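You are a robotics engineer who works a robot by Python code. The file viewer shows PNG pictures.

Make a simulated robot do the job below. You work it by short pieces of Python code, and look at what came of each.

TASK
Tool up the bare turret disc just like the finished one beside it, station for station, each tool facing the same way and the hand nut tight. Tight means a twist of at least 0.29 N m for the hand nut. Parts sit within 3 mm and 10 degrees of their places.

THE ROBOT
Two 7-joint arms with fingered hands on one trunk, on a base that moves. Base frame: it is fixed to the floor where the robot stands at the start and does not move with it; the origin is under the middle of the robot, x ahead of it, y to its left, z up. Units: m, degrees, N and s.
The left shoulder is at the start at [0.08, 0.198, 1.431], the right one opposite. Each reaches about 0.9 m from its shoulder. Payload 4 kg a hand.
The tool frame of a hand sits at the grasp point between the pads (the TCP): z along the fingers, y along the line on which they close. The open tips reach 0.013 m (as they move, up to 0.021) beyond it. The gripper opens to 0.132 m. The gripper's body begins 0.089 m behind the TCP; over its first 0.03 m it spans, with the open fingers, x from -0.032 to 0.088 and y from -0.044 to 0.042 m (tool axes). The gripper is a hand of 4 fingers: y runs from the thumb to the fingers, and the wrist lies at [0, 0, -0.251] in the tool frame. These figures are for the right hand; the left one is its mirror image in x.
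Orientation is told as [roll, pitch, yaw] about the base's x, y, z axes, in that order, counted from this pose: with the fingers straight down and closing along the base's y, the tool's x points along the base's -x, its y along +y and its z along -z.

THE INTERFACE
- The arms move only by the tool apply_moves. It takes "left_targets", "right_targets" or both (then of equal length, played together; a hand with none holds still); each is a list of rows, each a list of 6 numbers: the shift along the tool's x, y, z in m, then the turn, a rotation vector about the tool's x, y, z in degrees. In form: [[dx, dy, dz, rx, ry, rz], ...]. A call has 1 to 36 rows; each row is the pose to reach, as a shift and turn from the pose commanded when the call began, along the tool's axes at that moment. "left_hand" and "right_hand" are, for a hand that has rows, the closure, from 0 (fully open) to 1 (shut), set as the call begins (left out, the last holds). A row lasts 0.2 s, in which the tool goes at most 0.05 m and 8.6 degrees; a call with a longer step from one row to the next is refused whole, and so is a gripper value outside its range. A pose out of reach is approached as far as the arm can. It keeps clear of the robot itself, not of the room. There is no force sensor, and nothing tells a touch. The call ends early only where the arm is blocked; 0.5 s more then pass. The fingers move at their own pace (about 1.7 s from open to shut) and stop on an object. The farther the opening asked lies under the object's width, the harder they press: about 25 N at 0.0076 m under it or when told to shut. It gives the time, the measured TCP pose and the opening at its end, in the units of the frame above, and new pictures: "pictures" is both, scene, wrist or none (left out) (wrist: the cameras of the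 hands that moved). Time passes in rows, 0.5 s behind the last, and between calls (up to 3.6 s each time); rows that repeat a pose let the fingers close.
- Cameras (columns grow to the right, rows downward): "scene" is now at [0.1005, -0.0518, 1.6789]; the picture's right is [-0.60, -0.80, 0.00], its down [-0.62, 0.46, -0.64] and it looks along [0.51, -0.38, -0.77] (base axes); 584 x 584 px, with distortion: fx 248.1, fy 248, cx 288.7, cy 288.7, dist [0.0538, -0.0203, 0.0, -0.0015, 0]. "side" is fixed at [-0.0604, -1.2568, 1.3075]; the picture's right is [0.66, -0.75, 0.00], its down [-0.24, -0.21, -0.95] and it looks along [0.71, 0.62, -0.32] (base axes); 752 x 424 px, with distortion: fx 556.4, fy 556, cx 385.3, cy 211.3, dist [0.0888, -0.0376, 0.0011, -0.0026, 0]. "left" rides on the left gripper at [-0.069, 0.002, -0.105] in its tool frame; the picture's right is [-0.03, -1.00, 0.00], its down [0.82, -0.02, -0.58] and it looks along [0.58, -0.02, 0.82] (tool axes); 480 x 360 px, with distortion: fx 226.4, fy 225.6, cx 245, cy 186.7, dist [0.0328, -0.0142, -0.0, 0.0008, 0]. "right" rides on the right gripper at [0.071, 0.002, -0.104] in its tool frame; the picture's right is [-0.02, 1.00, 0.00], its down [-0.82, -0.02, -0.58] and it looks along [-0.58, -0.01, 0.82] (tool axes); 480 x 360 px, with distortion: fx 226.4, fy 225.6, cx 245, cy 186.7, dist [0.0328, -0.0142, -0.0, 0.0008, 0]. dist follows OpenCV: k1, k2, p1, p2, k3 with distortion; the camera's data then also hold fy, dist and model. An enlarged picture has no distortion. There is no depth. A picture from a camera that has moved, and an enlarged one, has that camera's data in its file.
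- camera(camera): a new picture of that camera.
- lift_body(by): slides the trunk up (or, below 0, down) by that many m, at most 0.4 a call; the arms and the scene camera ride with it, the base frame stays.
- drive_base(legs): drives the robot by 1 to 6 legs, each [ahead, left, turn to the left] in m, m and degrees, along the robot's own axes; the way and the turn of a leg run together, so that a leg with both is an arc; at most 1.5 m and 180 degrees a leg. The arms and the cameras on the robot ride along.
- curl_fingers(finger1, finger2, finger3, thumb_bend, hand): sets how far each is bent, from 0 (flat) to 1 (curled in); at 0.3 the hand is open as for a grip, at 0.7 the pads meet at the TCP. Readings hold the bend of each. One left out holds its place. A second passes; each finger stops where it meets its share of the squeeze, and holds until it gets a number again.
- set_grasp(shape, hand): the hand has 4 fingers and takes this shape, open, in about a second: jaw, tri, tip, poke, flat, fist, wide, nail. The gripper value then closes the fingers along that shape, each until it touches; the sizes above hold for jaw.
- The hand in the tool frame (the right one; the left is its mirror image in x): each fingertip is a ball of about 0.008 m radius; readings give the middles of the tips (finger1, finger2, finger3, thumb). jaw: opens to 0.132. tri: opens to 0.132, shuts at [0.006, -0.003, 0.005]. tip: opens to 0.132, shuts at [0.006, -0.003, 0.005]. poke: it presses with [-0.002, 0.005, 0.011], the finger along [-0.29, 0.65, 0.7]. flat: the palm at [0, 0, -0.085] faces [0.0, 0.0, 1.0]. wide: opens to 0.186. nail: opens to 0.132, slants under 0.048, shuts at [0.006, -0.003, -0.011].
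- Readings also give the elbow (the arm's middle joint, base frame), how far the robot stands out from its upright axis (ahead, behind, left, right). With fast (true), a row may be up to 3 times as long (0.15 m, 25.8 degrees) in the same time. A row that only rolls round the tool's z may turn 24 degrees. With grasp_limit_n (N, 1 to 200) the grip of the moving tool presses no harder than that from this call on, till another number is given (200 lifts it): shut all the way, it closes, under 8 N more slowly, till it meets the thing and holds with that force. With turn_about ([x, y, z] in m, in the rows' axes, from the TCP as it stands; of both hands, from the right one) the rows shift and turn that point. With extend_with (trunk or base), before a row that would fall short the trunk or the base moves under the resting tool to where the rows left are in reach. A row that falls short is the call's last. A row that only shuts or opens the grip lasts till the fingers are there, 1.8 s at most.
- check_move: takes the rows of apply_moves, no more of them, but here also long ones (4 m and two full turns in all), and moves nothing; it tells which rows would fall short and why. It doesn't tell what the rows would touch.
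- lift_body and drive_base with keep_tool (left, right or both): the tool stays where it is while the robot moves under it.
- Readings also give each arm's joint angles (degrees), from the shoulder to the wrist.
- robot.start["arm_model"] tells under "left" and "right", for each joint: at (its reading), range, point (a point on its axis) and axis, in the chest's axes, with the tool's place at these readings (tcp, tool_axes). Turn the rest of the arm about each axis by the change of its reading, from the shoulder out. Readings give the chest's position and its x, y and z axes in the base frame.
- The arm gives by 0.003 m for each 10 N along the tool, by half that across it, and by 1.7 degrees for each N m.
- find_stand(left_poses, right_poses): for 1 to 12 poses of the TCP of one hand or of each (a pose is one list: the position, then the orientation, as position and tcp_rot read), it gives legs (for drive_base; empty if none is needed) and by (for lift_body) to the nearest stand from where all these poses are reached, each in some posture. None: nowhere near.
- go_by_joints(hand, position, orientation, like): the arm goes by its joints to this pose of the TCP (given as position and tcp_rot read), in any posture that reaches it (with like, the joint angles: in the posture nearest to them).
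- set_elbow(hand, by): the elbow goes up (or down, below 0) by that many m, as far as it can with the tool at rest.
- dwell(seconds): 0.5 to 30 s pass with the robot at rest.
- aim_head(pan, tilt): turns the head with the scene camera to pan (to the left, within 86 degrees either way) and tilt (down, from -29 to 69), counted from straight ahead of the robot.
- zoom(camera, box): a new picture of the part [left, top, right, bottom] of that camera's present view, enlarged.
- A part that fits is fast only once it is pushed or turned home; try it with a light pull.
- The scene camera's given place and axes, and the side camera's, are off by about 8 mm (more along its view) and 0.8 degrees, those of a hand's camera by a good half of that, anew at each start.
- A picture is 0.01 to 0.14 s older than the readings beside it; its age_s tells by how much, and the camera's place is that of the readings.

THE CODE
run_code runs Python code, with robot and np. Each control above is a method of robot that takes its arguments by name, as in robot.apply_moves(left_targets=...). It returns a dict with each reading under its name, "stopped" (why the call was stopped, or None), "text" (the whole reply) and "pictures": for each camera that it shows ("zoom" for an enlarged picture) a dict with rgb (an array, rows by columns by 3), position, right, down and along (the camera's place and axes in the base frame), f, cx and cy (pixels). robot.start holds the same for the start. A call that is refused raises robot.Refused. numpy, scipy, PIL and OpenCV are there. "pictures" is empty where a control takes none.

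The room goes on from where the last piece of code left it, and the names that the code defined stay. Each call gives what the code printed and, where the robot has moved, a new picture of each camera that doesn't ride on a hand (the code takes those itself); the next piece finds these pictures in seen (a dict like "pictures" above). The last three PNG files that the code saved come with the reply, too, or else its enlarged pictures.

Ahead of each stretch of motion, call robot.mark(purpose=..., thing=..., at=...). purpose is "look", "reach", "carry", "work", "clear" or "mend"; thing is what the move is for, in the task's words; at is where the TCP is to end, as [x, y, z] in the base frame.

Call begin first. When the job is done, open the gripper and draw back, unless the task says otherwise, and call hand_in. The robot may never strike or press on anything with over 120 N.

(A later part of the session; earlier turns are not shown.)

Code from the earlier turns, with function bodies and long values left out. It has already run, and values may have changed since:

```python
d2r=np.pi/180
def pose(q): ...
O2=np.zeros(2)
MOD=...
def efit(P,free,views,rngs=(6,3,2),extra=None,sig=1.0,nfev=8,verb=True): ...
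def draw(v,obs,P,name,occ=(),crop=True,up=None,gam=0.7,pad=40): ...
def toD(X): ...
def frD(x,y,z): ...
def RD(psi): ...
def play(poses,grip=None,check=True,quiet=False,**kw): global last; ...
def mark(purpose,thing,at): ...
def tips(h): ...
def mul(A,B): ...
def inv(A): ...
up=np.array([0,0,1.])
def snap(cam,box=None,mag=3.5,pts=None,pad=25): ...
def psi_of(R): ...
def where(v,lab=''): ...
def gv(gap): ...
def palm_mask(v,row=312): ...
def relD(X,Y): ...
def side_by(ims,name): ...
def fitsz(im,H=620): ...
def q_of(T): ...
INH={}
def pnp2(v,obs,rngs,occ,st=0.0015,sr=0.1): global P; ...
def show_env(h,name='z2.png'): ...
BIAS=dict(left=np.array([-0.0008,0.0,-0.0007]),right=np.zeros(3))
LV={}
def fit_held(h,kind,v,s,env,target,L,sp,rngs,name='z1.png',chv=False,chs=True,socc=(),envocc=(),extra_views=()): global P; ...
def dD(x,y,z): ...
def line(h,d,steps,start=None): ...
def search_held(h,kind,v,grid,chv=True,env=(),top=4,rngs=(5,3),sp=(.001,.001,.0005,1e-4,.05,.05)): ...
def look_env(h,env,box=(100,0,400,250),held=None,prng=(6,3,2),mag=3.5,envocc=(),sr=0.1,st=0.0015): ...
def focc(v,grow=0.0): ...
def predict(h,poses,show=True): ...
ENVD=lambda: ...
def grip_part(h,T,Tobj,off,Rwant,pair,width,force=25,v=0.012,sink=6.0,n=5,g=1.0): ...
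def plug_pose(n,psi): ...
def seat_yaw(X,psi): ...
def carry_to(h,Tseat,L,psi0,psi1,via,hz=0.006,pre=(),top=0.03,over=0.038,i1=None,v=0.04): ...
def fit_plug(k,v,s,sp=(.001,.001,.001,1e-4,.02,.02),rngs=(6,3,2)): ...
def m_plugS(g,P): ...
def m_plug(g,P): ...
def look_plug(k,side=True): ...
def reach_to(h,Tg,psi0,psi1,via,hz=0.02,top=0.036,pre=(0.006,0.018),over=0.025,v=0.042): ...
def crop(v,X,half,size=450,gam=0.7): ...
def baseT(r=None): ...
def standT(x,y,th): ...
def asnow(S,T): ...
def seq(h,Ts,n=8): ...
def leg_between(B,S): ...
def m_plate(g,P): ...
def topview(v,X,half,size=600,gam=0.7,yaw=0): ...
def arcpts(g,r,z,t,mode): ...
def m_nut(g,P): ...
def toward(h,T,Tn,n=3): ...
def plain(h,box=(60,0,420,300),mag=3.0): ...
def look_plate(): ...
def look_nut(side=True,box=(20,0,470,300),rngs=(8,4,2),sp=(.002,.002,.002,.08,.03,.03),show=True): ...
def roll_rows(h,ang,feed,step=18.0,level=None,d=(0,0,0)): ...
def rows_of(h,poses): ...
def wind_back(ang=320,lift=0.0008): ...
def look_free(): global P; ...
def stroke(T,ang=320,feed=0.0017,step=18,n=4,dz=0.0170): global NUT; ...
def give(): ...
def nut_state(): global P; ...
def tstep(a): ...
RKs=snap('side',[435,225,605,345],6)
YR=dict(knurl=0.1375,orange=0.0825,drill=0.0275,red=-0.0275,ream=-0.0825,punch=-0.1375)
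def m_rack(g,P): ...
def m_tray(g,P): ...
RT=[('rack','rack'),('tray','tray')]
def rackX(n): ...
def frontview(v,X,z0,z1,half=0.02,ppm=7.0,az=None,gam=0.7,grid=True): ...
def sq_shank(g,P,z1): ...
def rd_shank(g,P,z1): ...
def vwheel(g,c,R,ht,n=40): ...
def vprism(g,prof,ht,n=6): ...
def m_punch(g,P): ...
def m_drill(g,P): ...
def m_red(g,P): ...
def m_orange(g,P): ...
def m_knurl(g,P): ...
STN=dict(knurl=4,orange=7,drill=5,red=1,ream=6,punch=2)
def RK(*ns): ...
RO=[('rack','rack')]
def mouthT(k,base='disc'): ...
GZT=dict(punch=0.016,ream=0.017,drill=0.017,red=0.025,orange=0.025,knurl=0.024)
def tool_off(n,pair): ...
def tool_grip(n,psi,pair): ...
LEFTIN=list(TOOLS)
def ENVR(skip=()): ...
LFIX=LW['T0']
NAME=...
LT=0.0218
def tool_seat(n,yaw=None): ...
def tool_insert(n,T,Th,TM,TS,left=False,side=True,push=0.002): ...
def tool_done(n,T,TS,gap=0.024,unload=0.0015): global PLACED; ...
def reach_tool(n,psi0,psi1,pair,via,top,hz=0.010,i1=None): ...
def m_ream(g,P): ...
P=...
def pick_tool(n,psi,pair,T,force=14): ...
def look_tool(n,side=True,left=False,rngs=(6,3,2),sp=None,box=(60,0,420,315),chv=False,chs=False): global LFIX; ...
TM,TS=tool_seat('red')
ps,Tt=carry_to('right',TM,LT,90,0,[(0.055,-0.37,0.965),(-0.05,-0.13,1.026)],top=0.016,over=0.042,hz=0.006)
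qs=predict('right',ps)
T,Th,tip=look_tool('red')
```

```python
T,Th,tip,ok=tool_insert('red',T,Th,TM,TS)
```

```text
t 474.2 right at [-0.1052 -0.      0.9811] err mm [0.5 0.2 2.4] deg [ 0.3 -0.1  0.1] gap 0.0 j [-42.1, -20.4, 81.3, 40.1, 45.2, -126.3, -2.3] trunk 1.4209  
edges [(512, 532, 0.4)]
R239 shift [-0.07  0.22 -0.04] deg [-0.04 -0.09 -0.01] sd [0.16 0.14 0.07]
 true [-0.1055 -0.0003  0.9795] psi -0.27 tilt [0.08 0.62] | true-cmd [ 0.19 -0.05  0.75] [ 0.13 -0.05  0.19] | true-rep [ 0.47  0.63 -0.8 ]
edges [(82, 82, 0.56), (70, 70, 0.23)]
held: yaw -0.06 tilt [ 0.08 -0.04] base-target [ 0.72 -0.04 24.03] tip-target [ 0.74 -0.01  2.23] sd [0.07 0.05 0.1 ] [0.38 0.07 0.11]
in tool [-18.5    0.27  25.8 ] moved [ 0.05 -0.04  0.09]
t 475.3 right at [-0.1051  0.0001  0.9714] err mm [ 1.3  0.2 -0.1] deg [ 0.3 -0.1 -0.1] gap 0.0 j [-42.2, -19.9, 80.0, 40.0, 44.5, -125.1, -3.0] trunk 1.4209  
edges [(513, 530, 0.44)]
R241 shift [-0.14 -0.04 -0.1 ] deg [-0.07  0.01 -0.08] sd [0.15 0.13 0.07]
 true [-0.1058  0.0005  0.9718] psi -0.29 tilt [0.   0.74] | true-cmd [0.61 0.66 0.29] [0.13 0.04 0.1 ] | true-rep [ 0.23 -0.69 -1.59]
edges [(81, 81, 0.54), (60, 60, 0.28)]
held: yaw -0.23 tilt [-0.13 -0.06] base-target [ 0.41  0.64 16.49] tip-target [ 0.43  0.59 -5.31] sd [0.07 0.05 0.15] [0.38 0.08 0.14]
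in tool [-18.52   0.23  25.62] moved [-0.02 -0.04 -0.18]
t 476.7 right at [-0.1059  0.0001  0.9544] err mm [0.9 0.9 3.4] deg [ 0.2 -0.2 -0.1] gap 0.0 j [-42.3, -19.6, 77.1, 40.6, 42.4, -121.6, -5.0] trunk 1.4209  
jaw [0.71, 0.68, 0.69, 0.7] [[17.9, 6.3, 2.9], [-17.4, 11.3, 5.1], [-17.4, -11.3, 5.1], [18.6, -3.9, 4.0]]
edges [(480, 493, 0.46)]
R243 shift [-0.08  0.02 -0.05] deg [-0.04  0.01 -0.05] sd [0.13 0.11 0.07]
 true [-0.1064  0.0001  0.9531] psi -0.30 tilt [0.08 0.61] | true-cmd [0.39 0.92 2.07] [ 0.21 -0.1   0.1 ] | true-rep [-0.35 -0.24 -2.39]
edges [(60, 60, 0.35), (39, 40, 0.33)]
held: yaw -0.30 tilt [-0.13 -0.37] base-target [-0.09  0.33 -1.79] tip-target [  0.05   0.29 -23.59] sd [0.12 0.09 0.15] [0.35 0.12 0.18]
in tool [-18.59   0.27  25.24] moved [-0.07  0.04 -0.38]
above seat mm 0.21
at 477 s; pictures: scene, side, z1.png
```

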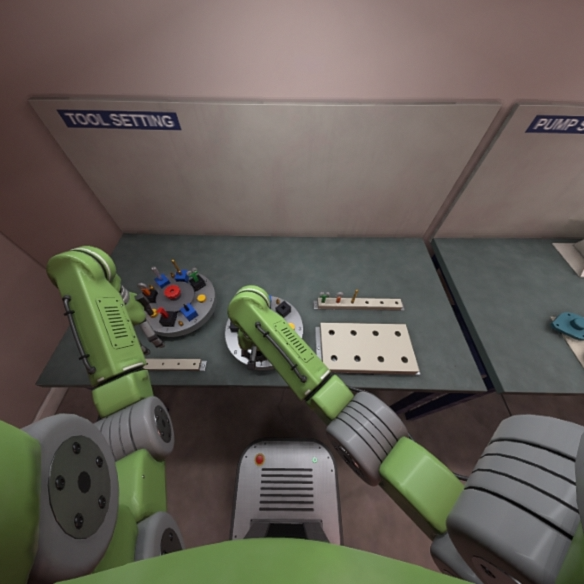

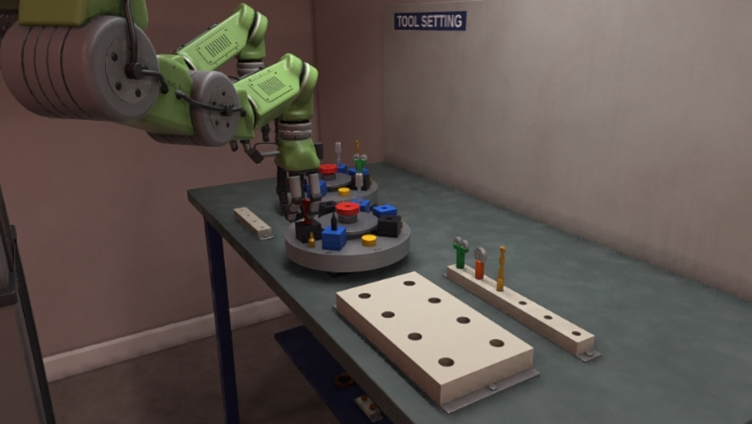

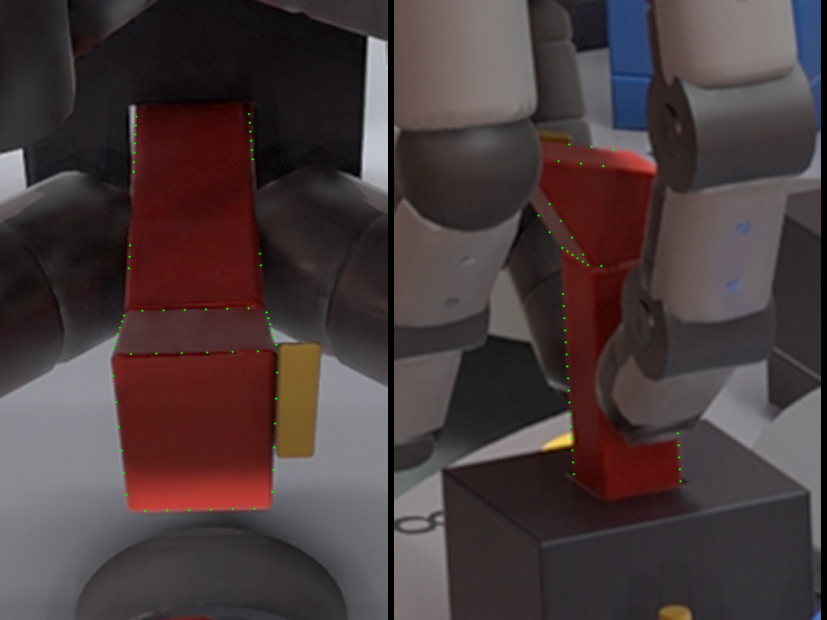

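```python
tool_done('red',T,TS,gap=0.032)
ps,Tg=reach_tool('drill',0,-90,'near',[(-0.02,-0.17,1.002),(0.09,-0.315,0.982)],top=0.054)
print(np.array([np.r_[toD(p[0]),psi_of(p[1])] for p in ps]).round(3))
mark('reach',NAME['drill'],Tg[0])
play({'right':ps},{'right':gv(0.034)})
v,T=look_env('right',ENVR(),(30,0,450,315),mag=3.0,st=0.002,sr=0.1); show_env('right','z1.png'); print('to grip',relD(Tg[0],T[0]))
```

```text
t 477.6 right at [-0.1074 -0.0022  0.9551] err mm [-0.6 -1.4  2.6] deg [ 0.3 -0.1  0. ] gap 0.0316 j [-42.2, -19.8, 77.3, 40.6, 42.5, -121.8, -5.0] trunk 1.4209  
jaw [0.61, 0.6, 0.6, 0.61] [[18.6, 23.0, 4.6], [-17.9, 24.7, 4.6], [-18.4, -24.2, 5.2], [18.1, -24.0, 5.3]]
predict end [  7.  29.  34.  17.  29. -95.  22.] min x3 0.008 j7 -4.0 29.0 j6 131.0
22 every row is in reach
max j3 89.0
[[ -0.107  -0.001   0.96   -0.394]
 [ -0.107  -0.001   0.972  -0.394]
 [ -0.107  -0.001   0.988  -0.394]
 [ -0.106  -0.003   1.003  -0.394]
 [ -0.091  -0.031   1.007  -7.687]
 [ -0.075  -0.063   1.006 -15.344]
 [ -0.058  -0.095   1.004 -23.001]
 [ -0.042  -0.127   1.003 -30.658]
 [ -0.026  -0.159   1.002 -38.315]
 [ -0.006  -0.189   0.999 -45.972]
 [  0.016  -0.217   0.995 -53.629]
 [  0.037  -0.246   0.992 -61.286]
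 [  0.059  -0.274   0.988 -68.943]
 [  0.081  -0.303   0.984 -76.6  ]
 [  0.107  -0.325   0.978 -84.257]
 [  0.124  -0.334   0.974 -88.469]
 [  0.13   -0.338   0.967 -90.   ]
 [  0.13   -0.338   0.952 -90.   ]
 [  0.13   -0.338   0.937 -90.   ]
 [  0.13   -0.338   0.921 -90.   ]
 [  0.13   -0.338   0.906 -90.   ]
 [  0.13   -0.338   0.894 -90.   ]]
t 482.9 right at [ 0.132  -0.337   0.8925] err mm [ 1.8  0.7 -1.2] deg [ 0.3 -0.1  0. ] gap 0.0336 j [6.5, 26.6, 38.0, 17.8, 30.7, -98.7, 24.0] trunk 1.4149  
edges [(212, 215, 0.26)]
R245 shift [ 0.04 -0.49  0.26] deg [ 0.23 -0.02 -0.11] sd [0.08 0.13 0.09]
 true [ 0.1321 -0.3366  0.8924] psi -89.83 tilt [0.54 0.  ] | true-cmd [ 1.92  1.2  -1.37] [0.54 0.   0.17] | true-rep [ 0.14  0.44 -1.38]
to grip [-1.92 -1.2  -8.63]
at 483 s; pictures: scene, side, z1.png
```

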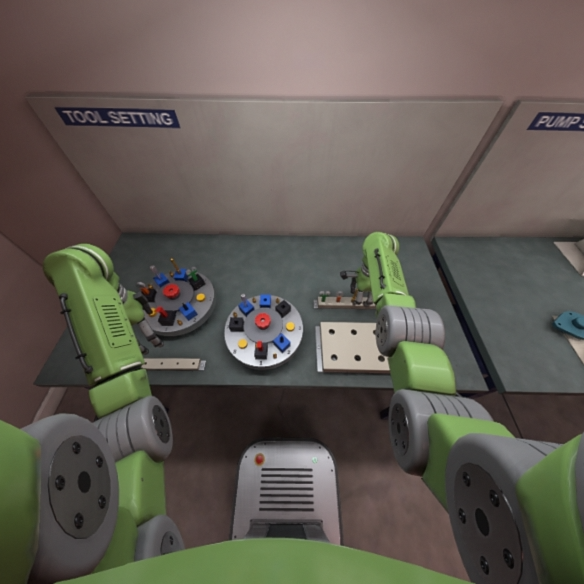

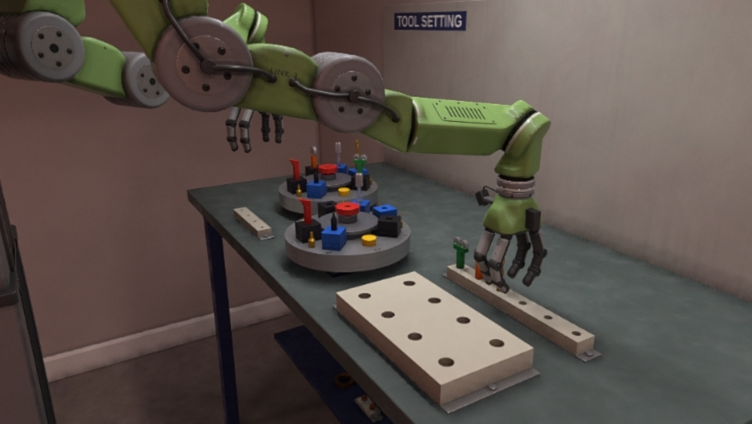

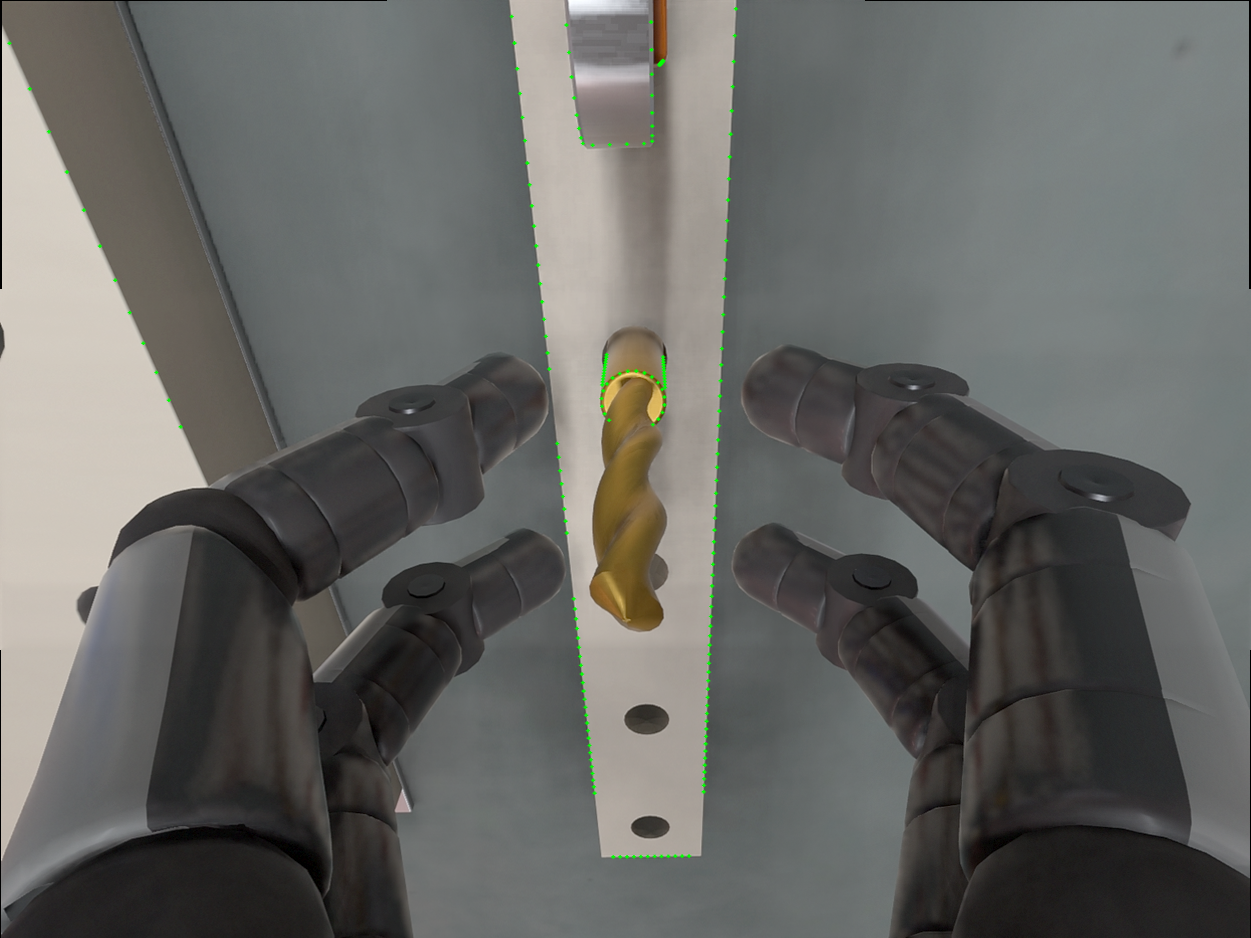

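```python
P['d_drill']=np.array([.0233,.0049,.0798,.0834,.0026,0.00089,0.0235])   # ..., minor radius, phase (rad/1000), half-turn length
def m_drill(g,P):
    z1,a_,z2,z3,b_,ph,hl=P['d_drill']; ph=ph*1000; r=P['d_sh'][1]; rd_shank(g,P,z1-0.002); g.circ([0,0,z1],r-.0002,24)
    def S(t,z):
        f=ph+np.pi*(z-z2)/hl; x=a_*np.cos(t); y=b_*np.sin(t); return np.stack([x*np.cos(f)-y*np.sin(f),x*np.sin(f)+y*np.cos(f),z+0*t],-1)
    steep=(g.e[2]-z2)/np.linalg.norm(g.e-[0,0,z2])>0.6
    t=(np.arange(24)+.5)*np.pi/12; X=S(t,z2); Tn=(S(t+1e-3,z2)-X); Tn/=np.linalg.norm(Tn,axis=1)[:,None]; N=np.stack([Tn[:,1],-Tn[:,0],0*t],1); g.add(X,Tn,(((g.e-X)*N).sum(1)<0)&steep)
    d=g.e[:2]/np.linalg.norm(g.e[:2]); zs=np.linspace(z1+.004,z2-.002,28); tt=np.linspace(0,2*np.pi,181)
    def silp(z,sg):
        X=S(tt,z); n=np.cross(S(tt+1e-3,z)-X,S(tt,z+1e-5)-X); f=((g.e-X)*n).sum(1); i=np.flatnonzero(f[:-1]*f[1:]<=0); best=None
        for j in i:
            p=S(tt[j]+(tt[1]-tt[0])*f[j]/(f[j]-f[j+1]+1e-30),z); s_=sg*(-d[1]*p[0]+d[0]*p[1])
            if best is None or s_>best[0]: best=(s_,p)
        return best[1] if best else S(0.,z)
    for sg in (1,-1):
        if steep: g.add(np.zeros((28,3))+[0,0,z2],np.array([0,0,1.]),False); continue
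        X=np.array([silp(z,sg) for z in zs]); Tn=np.gradient(X,axis=0); g.add(X,Tn/np.linalg.norm(Tn,axis=1)[:,None],True)
    g.scyl(O2,b_*.8,z1,z2-.001)
MOD['drill']=m_drill
vs=[(v,RK('drill'),RO+focc(v)),(RKs,RK('drill'),RO)]
P,sd,Ms=efit(P,{'d_drill':(P['d_drill'].copy(),np.array([.0003,.0005,.001,1e-6,.001,.0003,.002]))},vs,(8,4,2)); print(P['d_drill'])
side_by([fitsz(draw(w[0],w[1],P,None,occ=w[2],pad=30)) for w in vs],'z2.png')
def pick_tool(n,psi,pair,T,force=14):
    grip_part('right',T,pose(P['T'+n]),tool_off(n,pair),RD(psi),pair,11.8,force=force,v=0.008,sink=4.0,n=4); LEFTIN.remove(n)
    mark('carry',NAME[n],mouthT(STN[n])[0]+0.02*up)
    play({'right':line('right',up,(0.002,0.006,0.012,0.019,0.026,0.031))},check=False); tips('right')
    v,T=look_env('right',ENVR(),(30,0,450,315),held=n,mag=3.0,st=0.002,sr=0.1); c=mul(T,INH['right'])[0]
    s=snap('side',pts=[c-0.025*up,c+0.085*up],mag=6,pad=18)
    return fit_held('right',n,v,s,ENVR(),rackX(n),LT,(.001,.001,.0015,.06,.03,.03),(12,6,3,2),chs=False)
T,Th,tip=pick_tool('drill',-90,'near',T)
```

```text
edges [(53, 57, 0.78), (99, 102, 0.29)]
[0.0231 0.0049 0.0806 0.0834 0.0029 0.0008 0.0242]
t 483.8 right at [ 0.1292 -0.3376  0.8836] err mm [ 0.9  1.4 -1.5] deg [ 0.4 -0.2  0.2] gap 0.0336 j [6.4, 26.3, 37.2, 18.1, 29.7, -97.6, 23.7] trunk 1.4149  
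t 485.9 right at [ 0.1291 -0.3375  0.8834] err mm [-1.1  0.2 -0.3] deg [-0.2  0.   0. ] gap 0.0059 j [6.4, 26.2, 37.3, 18.1, 29.6, -97.6, 23.7] trunk 1.4149  
jaw [0.68, 0.71, 0.71, 0.67] [[17.7, 11.3, 5.4], [-18.1, 5.0, 4.7], [-18.4, -5.7, 4.3], [18.3, -12.0, 4.5]]
span 7.3 of 11.8
t 487.6 right at [ 0.1286 -0.3373  0.9154] err mm [-1.5  0.4  0.7] deg [-0.3  0.   0.1] gap 0.0051 j [6.3, 23.2, 44.5, 18.3, 32.2, -103.4, 26.3] trunk 1.4149  
jaw [0.69, 0.71, 0.71, 0.67] [[17.7, 11.3, 5.4], [-18.1, 5.0, 4.7], [-18.4, -5.7, 4.3], [18.2, -11.1, 4.4]]
edges [(114, 156, 0.28)]
R246 shift [ 0.27 -0.13  0.69] deg [ 0.05 -0.09 -0.14] sd [0.12 0.23 0.14]
 true [ 0.1293 -0.3389  0.9153] psi -89.83 tilt [-0.25  0.11] | true-cmd [-0.87 -1.08  0.52] [-0.25  0.11  0.17] | true-rep [ 0.87 -1.29  0.63]
edges [(39, 62, 0.51), (44, 45, 0.57)]
held: yaw 90.54 tilt [ 0.16 -0.67] base-target [-0.55 -0.14 31.61] tip-target [-0.29 -0.07  9.81] sd [0.07 0.09 0.14] [2.32 0.17 0.11]
in tool [19.04  0.42 21.83] moved [ 1.04  0.42 -0.17]
at 488 s; pictures: scene, side, z2.png, z1.png
```

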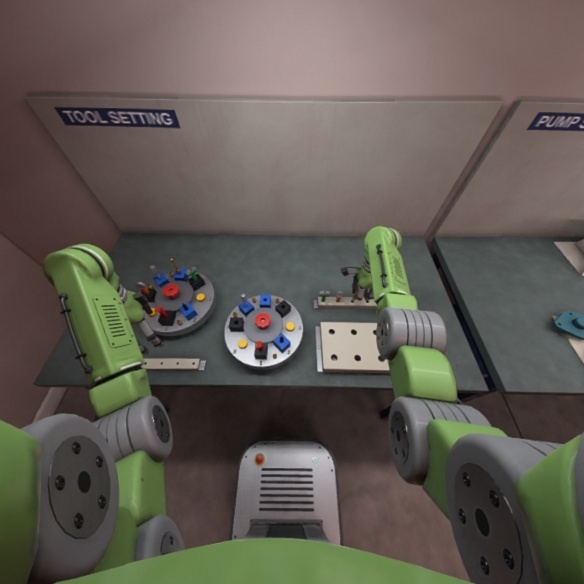

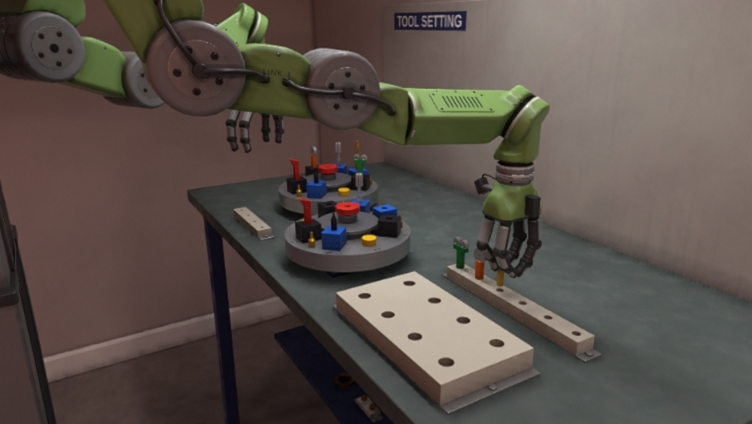

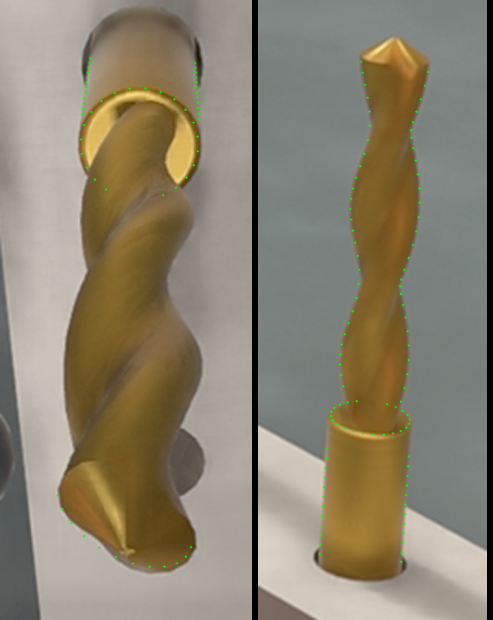

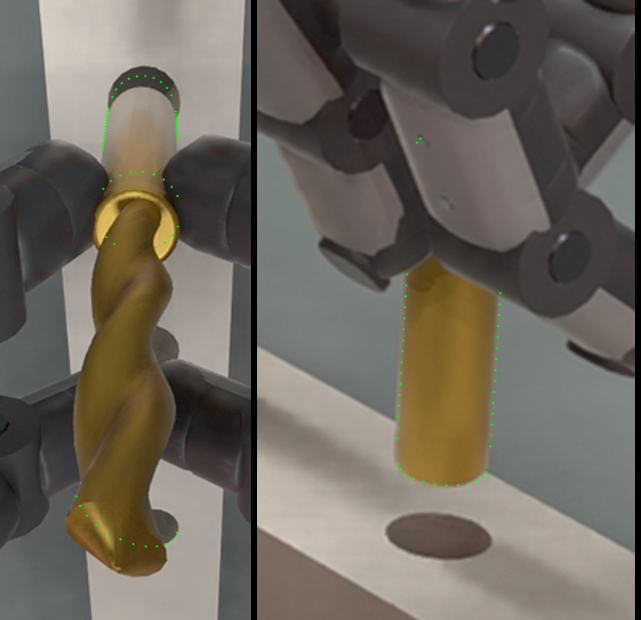

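```python
GT=[np.array([dx,0,dz,0,ry*d2r,0]) for dx in (-.003,-.002,-.001,0,.001) for dz in (-.001,0,.001) for ry in (-1.5,0,1.5)]
v=LV['right']; c=mul(T,INH['right'])[0]; s=snap('side',pts=[c-0.025*up,c+0.085*up],mag=6,pad=18)
INH['right']=mul(inv(tool_grip('drill',-90,'near')),pose(P['Tdrill']))
search_held('right','drill',v,GT,chv=False,rngs=(6,3),sp=(.001,.001,.001,.05,.03,.03))
T,Th,tip=fit_held('right','drill',v,s,ENVR(),rackX('drill'),LT,(.001,.001,.001,.05,.03,.03),(5,3,2),chs=False); show_env('right')
```

```text
scores [37.9, 37.3, 35.0, 33.4]
edges [(49, 58, 0.38), (11, 44, 0.79)]
held: yaw 90.53 tilt [ 1.29 -0.59] base-target [-0.71 -2.19 32.07] tip-target [-0.49 -1.7  10.28] sd [0.05 0.08 0.17] [2.42 0.14 0.09]
in tool [16.97  0.25 21.37] moved [ 0.12  0.01 -0.25]
at 488 s; pictures: z1.png, z2.png
```

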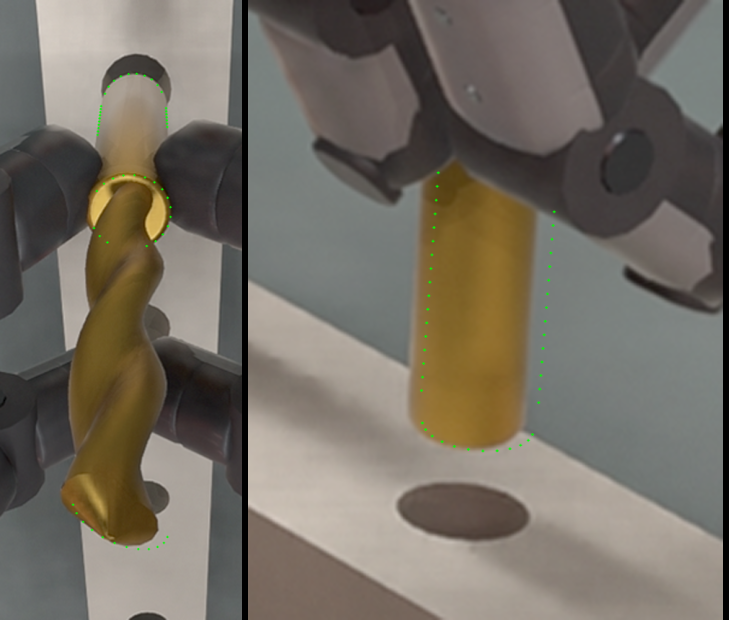

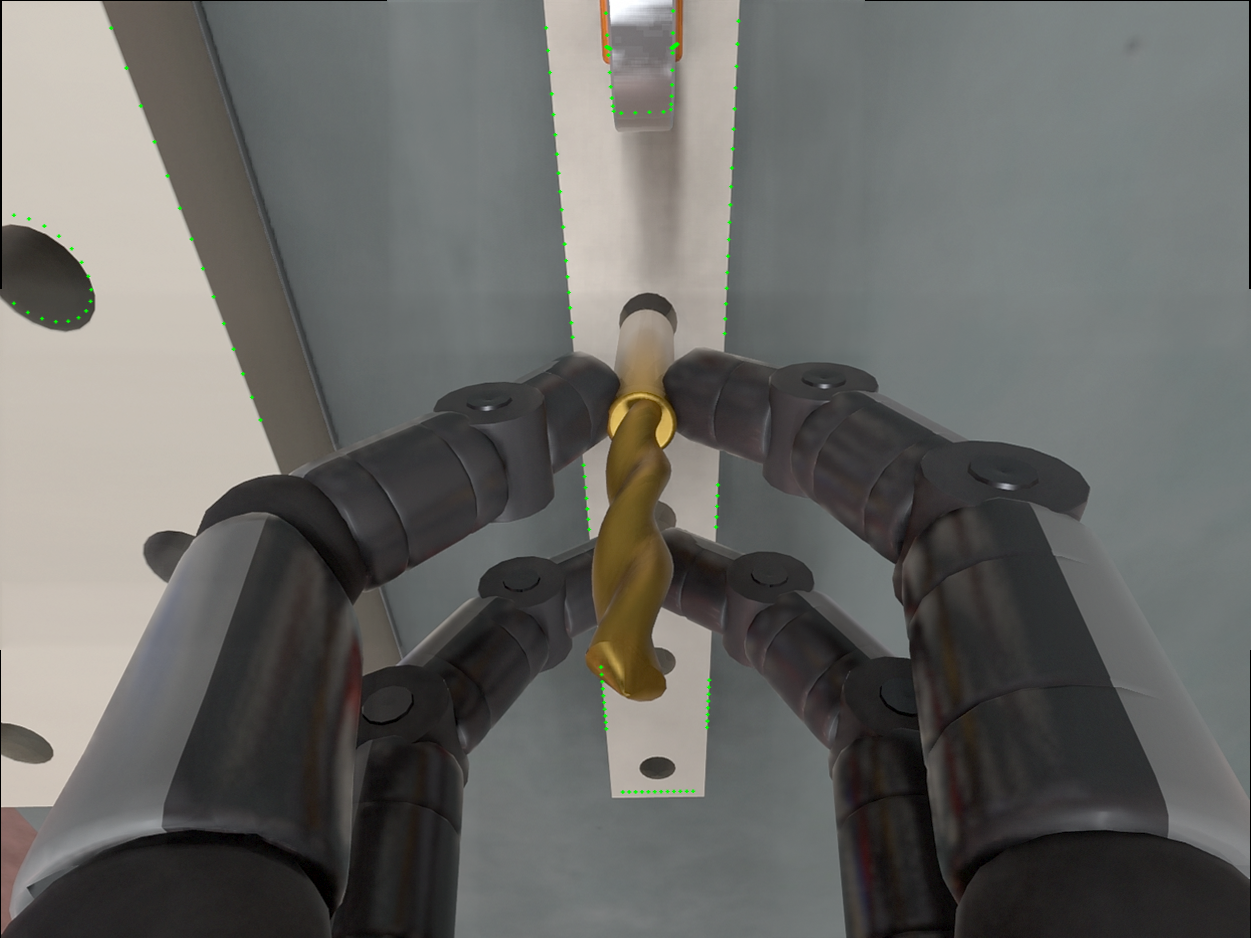

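```python
def m_rackh(g,P):
    for n,y in YR.items():
        if n not in LEFTIN: g.circ([0,y,0],P['d_rack'][3],24)
    g.add(np.zeros((1,3))+.001,np.array([1.,0,0]),False)
MOD['rackh']=m_rackh; P['d_rack'][3]=0.0067
def ENVR(skip=()): return RT+[('rackh','rack')]+RK(*[n for n in LEFTIN if n not in skip])
oc=focc(v,0.001)+[('drill',mul(T,INH['right']))]
v['T0']=(v['T0'][0]+dD(0,0.002,0),v['T0'][1]); pnp2(v,ENVR(),(8,4,2),oc,st=0.003,sr=0.12); T=where(v); BIAS['right']=np.array([0.0001,0.0002,-0.001])
T,Th,tip=fit_held('right','drill',v,s,ENVR(),rackX('drill'),LT,(.001,.001,.001,.05,.03,.03),(12,6,3,2),chs=False); show_env('right')
```

```text
edges [(206, 218, 0.24)]
R246 shift [-0.22 -0.47  0.08] deg [ 0.26  0.07 -0.02] sd [0.11 0.15 0.08]
 true [ 0.1292 -0.3368  0.9151] psi -89.78 tilt [0.   0.05] | true-cmd [-0.94  0.94  0.3 ] [0.   0.05 0.22] | true-rep [0.8  0.72 0.42]
edges [(52, 57, 0.62), (44, 46, 0.5)]
held: yaw 89.82 tilt [ 1.4  -1.23] base-target [-0.93 -0.14 31.57] tip-target [-0.46  0.39  9.78] sd [0.06 0.06 0.12] [1.65 0.11 0.07]
in tool [16.92  0.09 21.73] moved [-0.05 -0.16  0.36]
at 488 s; pictures: z1.png, z2.png
```

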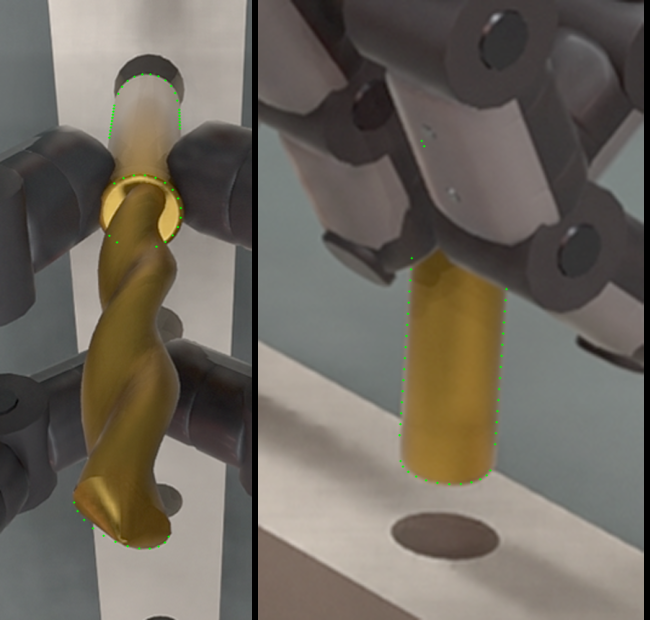

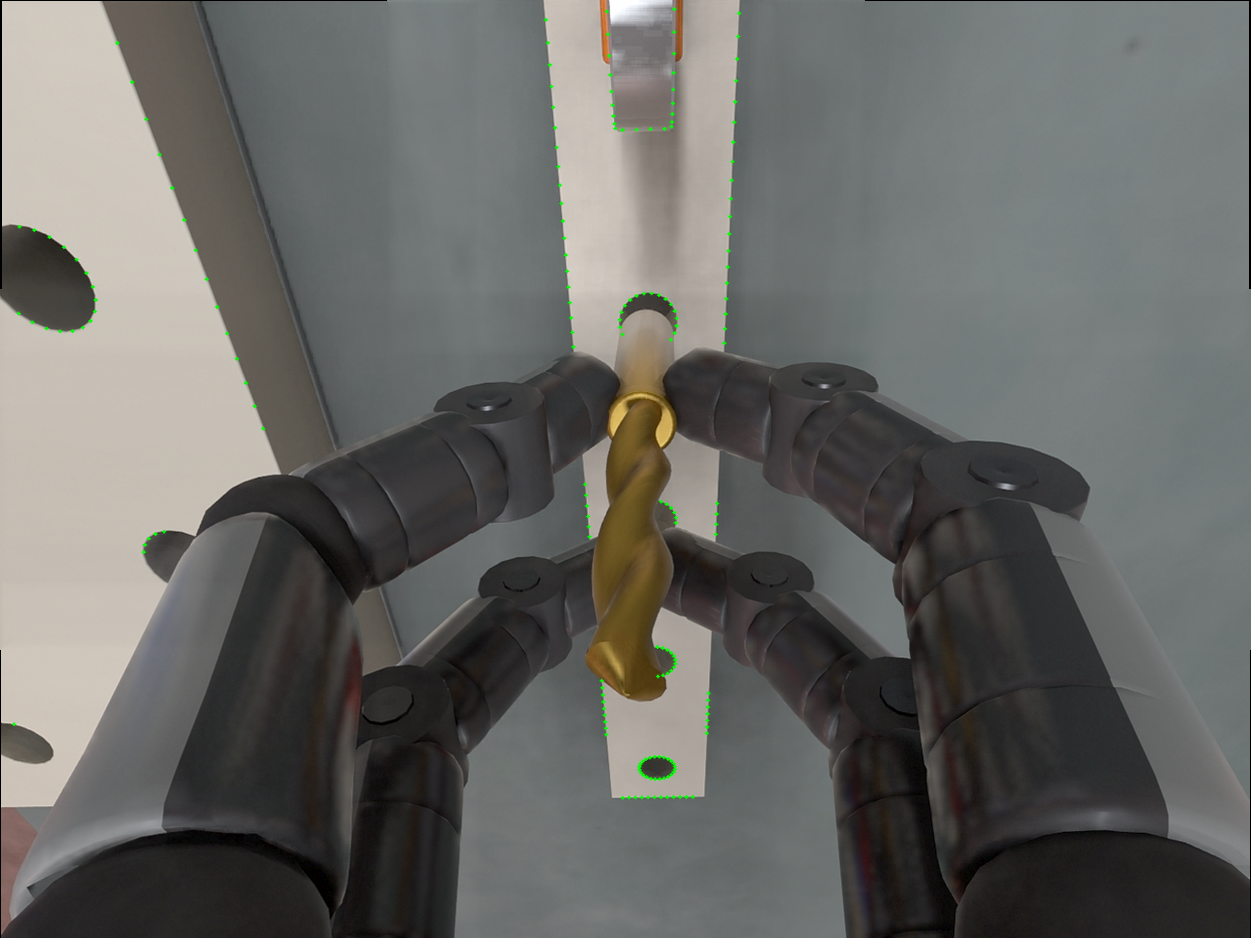

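```python
TM,TS=tool_seat('drill')
ps,Tt=carry_to('right',TM,LT,-90,0,[(0.085,-0.315,0.975),(0.098,-0.12,1.002)],top=0.022,over=0.022,hz=0.006)
print(np.array([np.r_[toD(p[0]),psi_of(p[1])] for p in ps]).round(3))
play({'right':ps}); tips('right')
def look_tool(n,side=True,left=False,rngs=(6,3,2),sp=None,box=(60,0,420,315),chv=False,chs=False):
    global LFIX
    k=STN[n]; M=mouthT(k)[0]; sp=sp or (.0012,.0012,.0015,.03,.03,.03)
    v,T=look_env('right',ENVD(),box,held=n,mag=3.5,sr=0.12,st=0.002); c=mul(T,INH['right'])[0]
    s=snap('side',pts=[c-0.025*up,c+0.085*up],mag=6,pad=14) if side else None; LV['side']=s; ex=[]
    if left:
        Lp=snap('left',pts=[M,frD(-0.03,0.06,0.90),M+0.05*up],mag=6,pad=20); Lp['T0']=LFIX
        pnp2(Lp,ENVD(),(16,8,4,2),focc(v,0.002)+focc(Lp,0.002)+[(n,mul(T,INH['right']))],st=0.003,sr=0.06); palm_mask(Lp,309); ex=[Lp]; LV['leftv']=Lp; LFIX=Lp['T0']
    return fit_held('right',n,v,s,ENVD(),M,LT,sp,rngs,chv=chv,chs=chs,extra_views=ex)
T,Th,tip=look_tool('drill'); show_env('right')
```

```text
predict end [ -30.   39.   28.   21.   31. -105.  -27.] min x3 0.090 j7 -27.0 28.0 j6 123.0
15 every row is in reach
[[  0.129  -0.337   0.931 -90.   ]
 [  0.111  -0.328   0.953 -83.502]
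 [  0.089  -0.316   0.972 -75.987]
 [  0.087  -0.288   0.979 -68.473]
 [  0.089  -0.257   0.983 -60.958]
 [  0.091  -0.225   0.987 -53.444]
 [  0.093  -0.194   0.992 -45.93 ]
 [  0.095  -0.163   0.996 -38.416]
 [  0.097  -0.131   1.    -30.902]
 [  0.099  -0.1     1.002 -23.389]
 [  0.101  -0.068   1.002 -15.876]
 [  0.102  -0.036   1.002  -8.363]
 [  0.104  -0.006   1.     -0.849]
 [  0.104   0.      0.987   0.388]
 [  0.104   0.001   0.979   0.388]]
t 491.1 right at [0.1031 0.0011 0.9774] err mm [-1.3  0.6 -2. ] deg [-0.4  0.3 -0.3] gap 0.0051 j [-29.5, 38.0, 34.7, 18.6, 33.8, -110.8, -24.3] trunk 1.4103  
jaw [0.69, 0.71, 0.71, 0.67] [[17.7, 11.3, 5.4], [-18.1, 5.0, 4.7], [-18.4, -5.7, 4.3], [18.2, -11.1, 4.4]]
edges [(438, 456, 0.61)]
R249 shift [ 0.34 -0.1   0.25] deg [ 0.19  0.04 -0.01] sd [0.14 0.09 0.06]
 true [0.1038 0.0021 0.9758] psi 0.19 tilt [-1.74 -1.13] | true-cmd [-0.58  1.6  -3.59] [-0.45  0.27 -0.21] | true-rep [ 0.52  0.2  -1.05]
edges [(51, 57, 0.62), (96, 100, 0.46)]
held: yaw 179.20 tilt [-0.83 -0.08] base-target [-0.8   1.53 24.99] tip-target [-0.77  1.22  3.19] sd [0.06 0.05 0.09] [1.07 0.05 0.07]
in tool [17.02  0.13 21.03] moved [ 0.1   0.03 -0.7 ]
at 491 s; pictures: scene, side, z1.png, z2.png
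```

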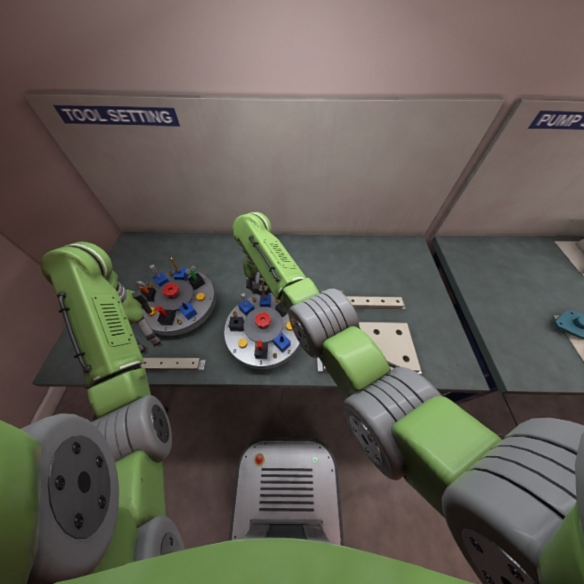

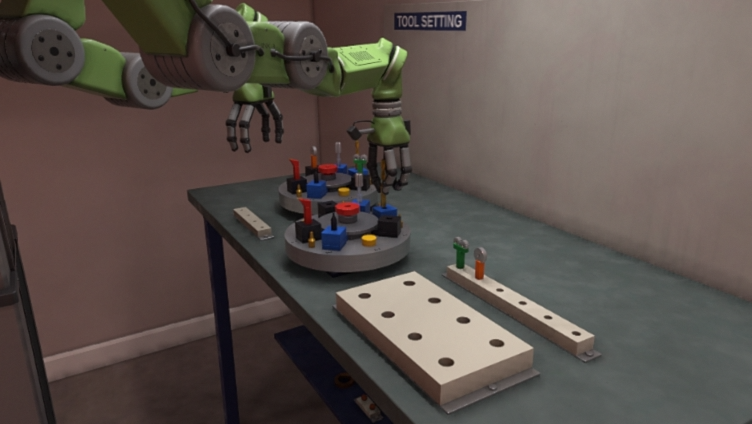

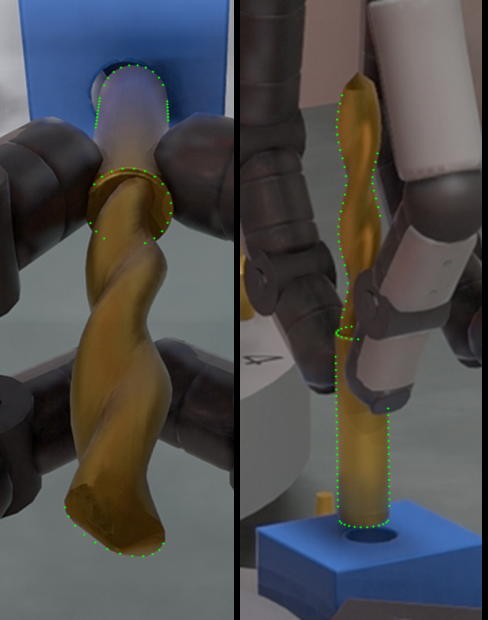

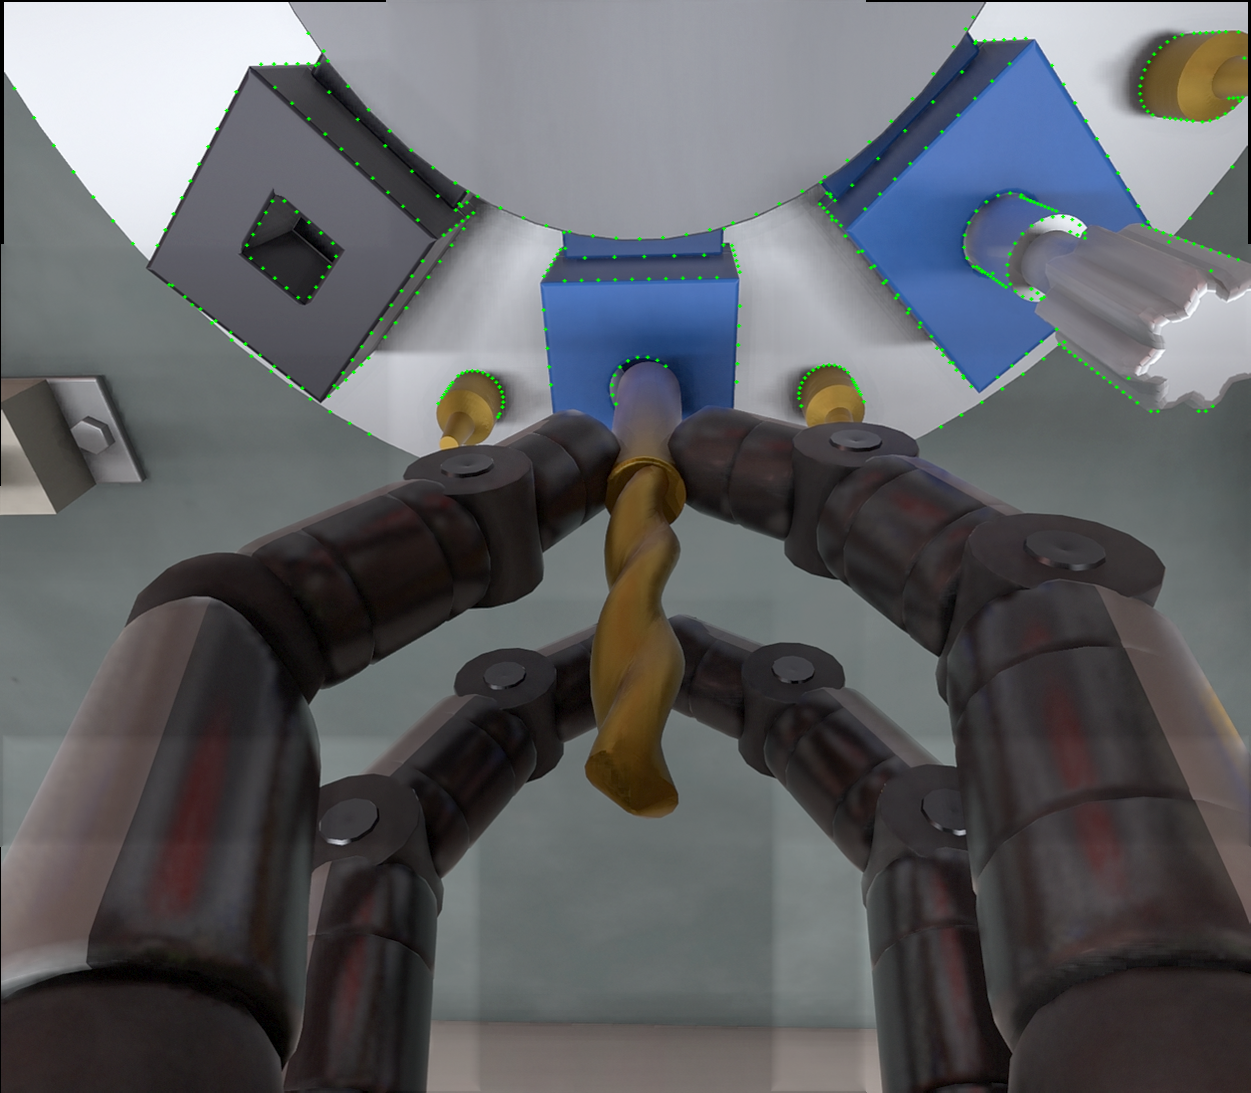

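```python
TM,TS=tool_seat('drill',q_of(mouthT(5))[3]-np.radians(0.5))
T,Th,tip,ok=tool_insert('drill',T,Th,TM,TS)
```

```text
t 492.3 right at [ 0.1037 -0.0015  0.9765] err mm [-1.5 -0.3 -1.9] deg [-0.3  0.2 -0.1] gap 0.0051 j [-28.9, 36.6, 36.0, 19.3, 34.7, -110.8, -25.4] trunk 1.4103  
edges [(437, 455, 0.57)]
R251 shift [ 0.23 -0.12  0.15] deg [ 0.12  0.06 -0.06] sd [0.14 0.1  0.06]
 true [ 0.1041 -0.0003  0.9752] psi 0.69 tilt [-0.84 -1.15] | true-cmd [-1.08  0.93 -3.23] [-0.4   0.18  0.  ] | true-rep [ 1.16 -1.5  -1.46]
edges [(52, 57, 0.5), (98, 101, 0.48)]
held: yaw 179.35 tilt [ 0.02 -0.1 ] base-target [-0.45 -0.78 24.32] tip-target [-0.41 -0.77  2.52] sd [0.05 0.04 0.08] [1.08 0.05 0.07]
in tool [17.01  0.05 21.05] moved [-0.02 -0.08  0.02]
t 493.6 right at [0.1044 0.0012 0.9702] err mm [-1.3  1.6 -0.6] deg [-0.3  0.1 -0.3] gap 0.0051 j [-28.9, 37.5, 34.1, 19.2, 33.9, -109.2, -26.1] trunk 1.4089  
edges [(416, 432, 0.54)]
R253 shift [ 0.16 -0.23  0.16] deg [ 0.1   0.09 -0.04] sd [0.13 0.09 0.06]
 true [0.105  0.0003 0.9677] psi 0.68 tilt [-0.74 -1.24] | true-cmd [-0.7   0.74 -3.12] [-0.27 -0.02 -0.16] | true-rep [ 0.2   0.06 -1.79]
edges [(39, 45, 0.73), (82, 86, 0.47)]
held: yaw 178.99 tilt [0.11 0.13] base-target [ 0.43 -0.08 16.59] tip-target [ 0.38 -0.04 -5.21] sd [0.08 0.06 0.11] [1.12 0.06 0.11]
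in tool [17.04  0.08 21.31] moved [0.03 0.03 0.26]
t 495.0 right at [ 0.1049 -0.0003  0.951 ] err mm [-0.4  0.   0.8] deg [-0.4  0.1 -0.2] gap 0.0051 j [-29.0, 38.7, 30.3, 19.2, 32.1, -105.6, -27.8] trunk 1.4089  
jaw [0.69, 0.71, 0.71, 0.67] [[18.0, 10.1, 4.8], [-18.1, 5.0, 4.7], [-18.4, -5.7, 4.3], [18.2, -11.1, 4.4]]
edges [(318, 344, 0.61)]
R255 shift [ 0.26 -0.25  0.16] deg [0.14 0.1  0.02] sd [0.13 0.1  0.06]
 true [0.1045 0.0008 0.9485] psi 0.71 tilt [-0.75 -1.22] | true-cmd [-0.82  1.1  -1.77] [-0.28  0.01 -0.13] | true-rep [ 0.23  0.41 -0.95]
edges [(21, 26, 0.58), (58, 61, 0.38)]
held: yaw 178.83 tilt [ 0.17 -0.1 ] base-target [ 0.27  0.82 -2.55] tip-target [  0.31   0.88 -24.35] sd [0.12 0.15 0.11] [1.15 0.13 0.13]
in tool [16.63  0.53 21.22] moved [-0.4   0.46 -0.09]
above seat mm -0.55
at 495 s; pictures: scene, side, z1.png
```

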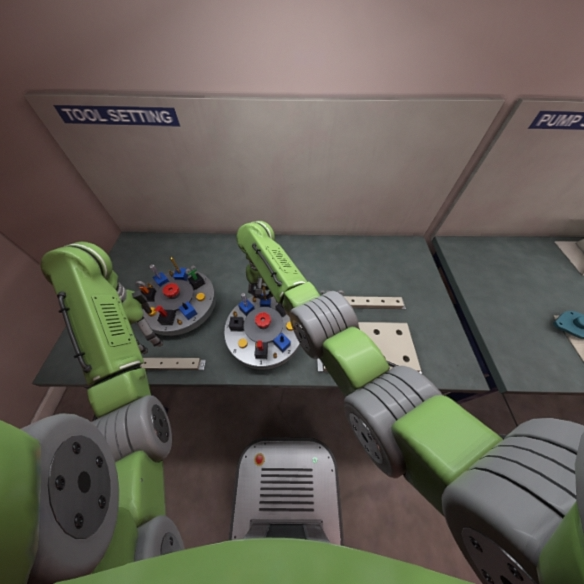

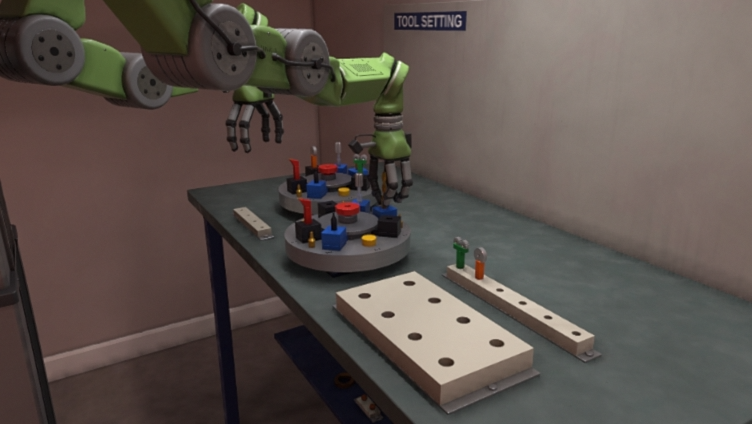

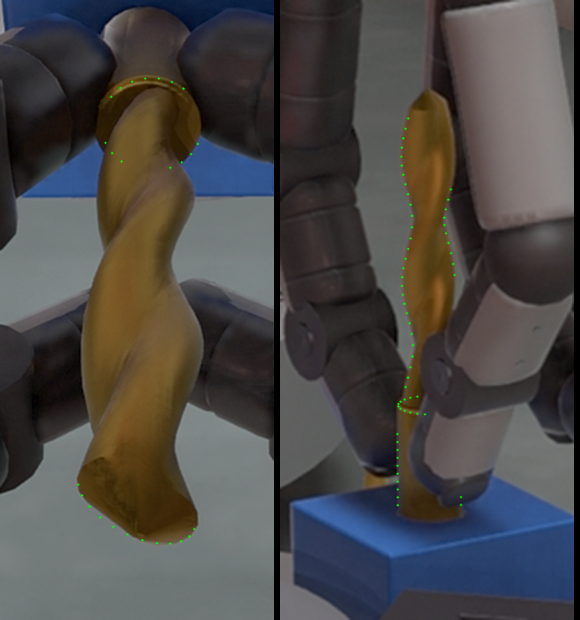

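```python
tool_done('drill',T,TS,gap=0.026)
GZT['orange']=0.023
ps,Tg=reach_tool('orange',0.7,-90,'near',[(0.112,-0.12,1.025)],top=0.088)
print(np.array([np.r_[toD(p[0]),psi_of(p[1])] for p in ps]).round(3))
mark('reach',NAME['orange'],Tg[0])
play({'right':ps},{'right':gv(0.030)})
v,T=look_env('right',ENVR(),(30,0,450,315),mag=3.0,st=0.002,sr=0.1,prng=(10,5,2)); show_env('right','z1.png'); print('to grip',relD(Tg[0],T[0]))
```

```text
t 496.0 right at [0.1021 0.001  0.95  ] err mm [-3.2  1.3 -1.7] deg [-0.4  0.1 -0.2] gap 0.021 j [-29.0, 38.1, 31.0, 19.3, 32.3, -106.0, -27.6] trunk 1.4089  
jaw [0.64, 0.65, 0.65, 0.63] [[18.4, 18.5, 6.2], [-18.2, 15.8, 4.9], [-17.7, -15.6, 5.0], [18.0, -20.0, 4.3]]
predict end [  1.  24.  44.  15.  30. -99.  30.] min x3 0.129 j7 -27.0 35.0 j6 123.0
22 every row is in reach
max j3 62.0
[[  0.103   0.001   0.955   0.843]
 [  0.103   0.001   0.967   0.843]
 [  0.103   0.001   0.983   0.843]
 [  0.103   0.001   1.001   0.843]
 [  0.104  -0.003   1.035   0.018]
 [  0.105  -0.027   1.034  -7.643]
 [  0.107  -0.052   1.032 -15.303]
 [  0.109  -0.078   1.029 -22.964]
 [  0.111  -0.103   1.027 -30.625]
 [  0.113  -0.128   1.021 -38.286]
 [  0.115  -0.151   1.011 -45.947]
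 [  0.118  -0.174   1.    -53.608]
 [  0.121  -0.197   0.989 -61.27 ]
 [  0.123  -0.22    0.978 -68.931]
 [  0.126  -0.243   0.968 -76.592]
 [  0.128  -0.266   0.957 -84.254]
 [  0.13   -0.278   0.951 -88.468]
 [  0.13   -0.283   0.945 -90.   ]
 [  0.13   -0.283   0.933 -90.   ]
 [  0.13   -0.283   0.921 -90.   ]
 [  0.13   -0.283   0.909 -90.   ]
 [  0.13   -0.283   0.9   -90.   ]]
t 500.9 right at [ 0.1307 -0.2846  0.9042] err mm [ 0.5 -1.8  4.4] deg [-0.3  0.3 -0.1] gap 0.0288 j [0.6, 23.9, 47.0, 11.7, 30.0, -99.2, 30.3] trunk 1.4097  
edges [(347, 357, 0.21)]
R257 shift [ 0.09 -0.32  0.22] deg [ 0.19 -0.05 -0.06] sd [0.08 0.13 0.12]
 true [ 0.1301 -0.2846  0.9028] psi -89.97 tilt [-0.32  0.29] | true-cmd [-0.03 -1.85  3.05] [-0.32  0.29  0.03] | true-rep [ 0.1   0.27 -0.64]
to grip [  0.03   1.85 -13.05]
at 501 s; pictures: scene, side, z1.png
```

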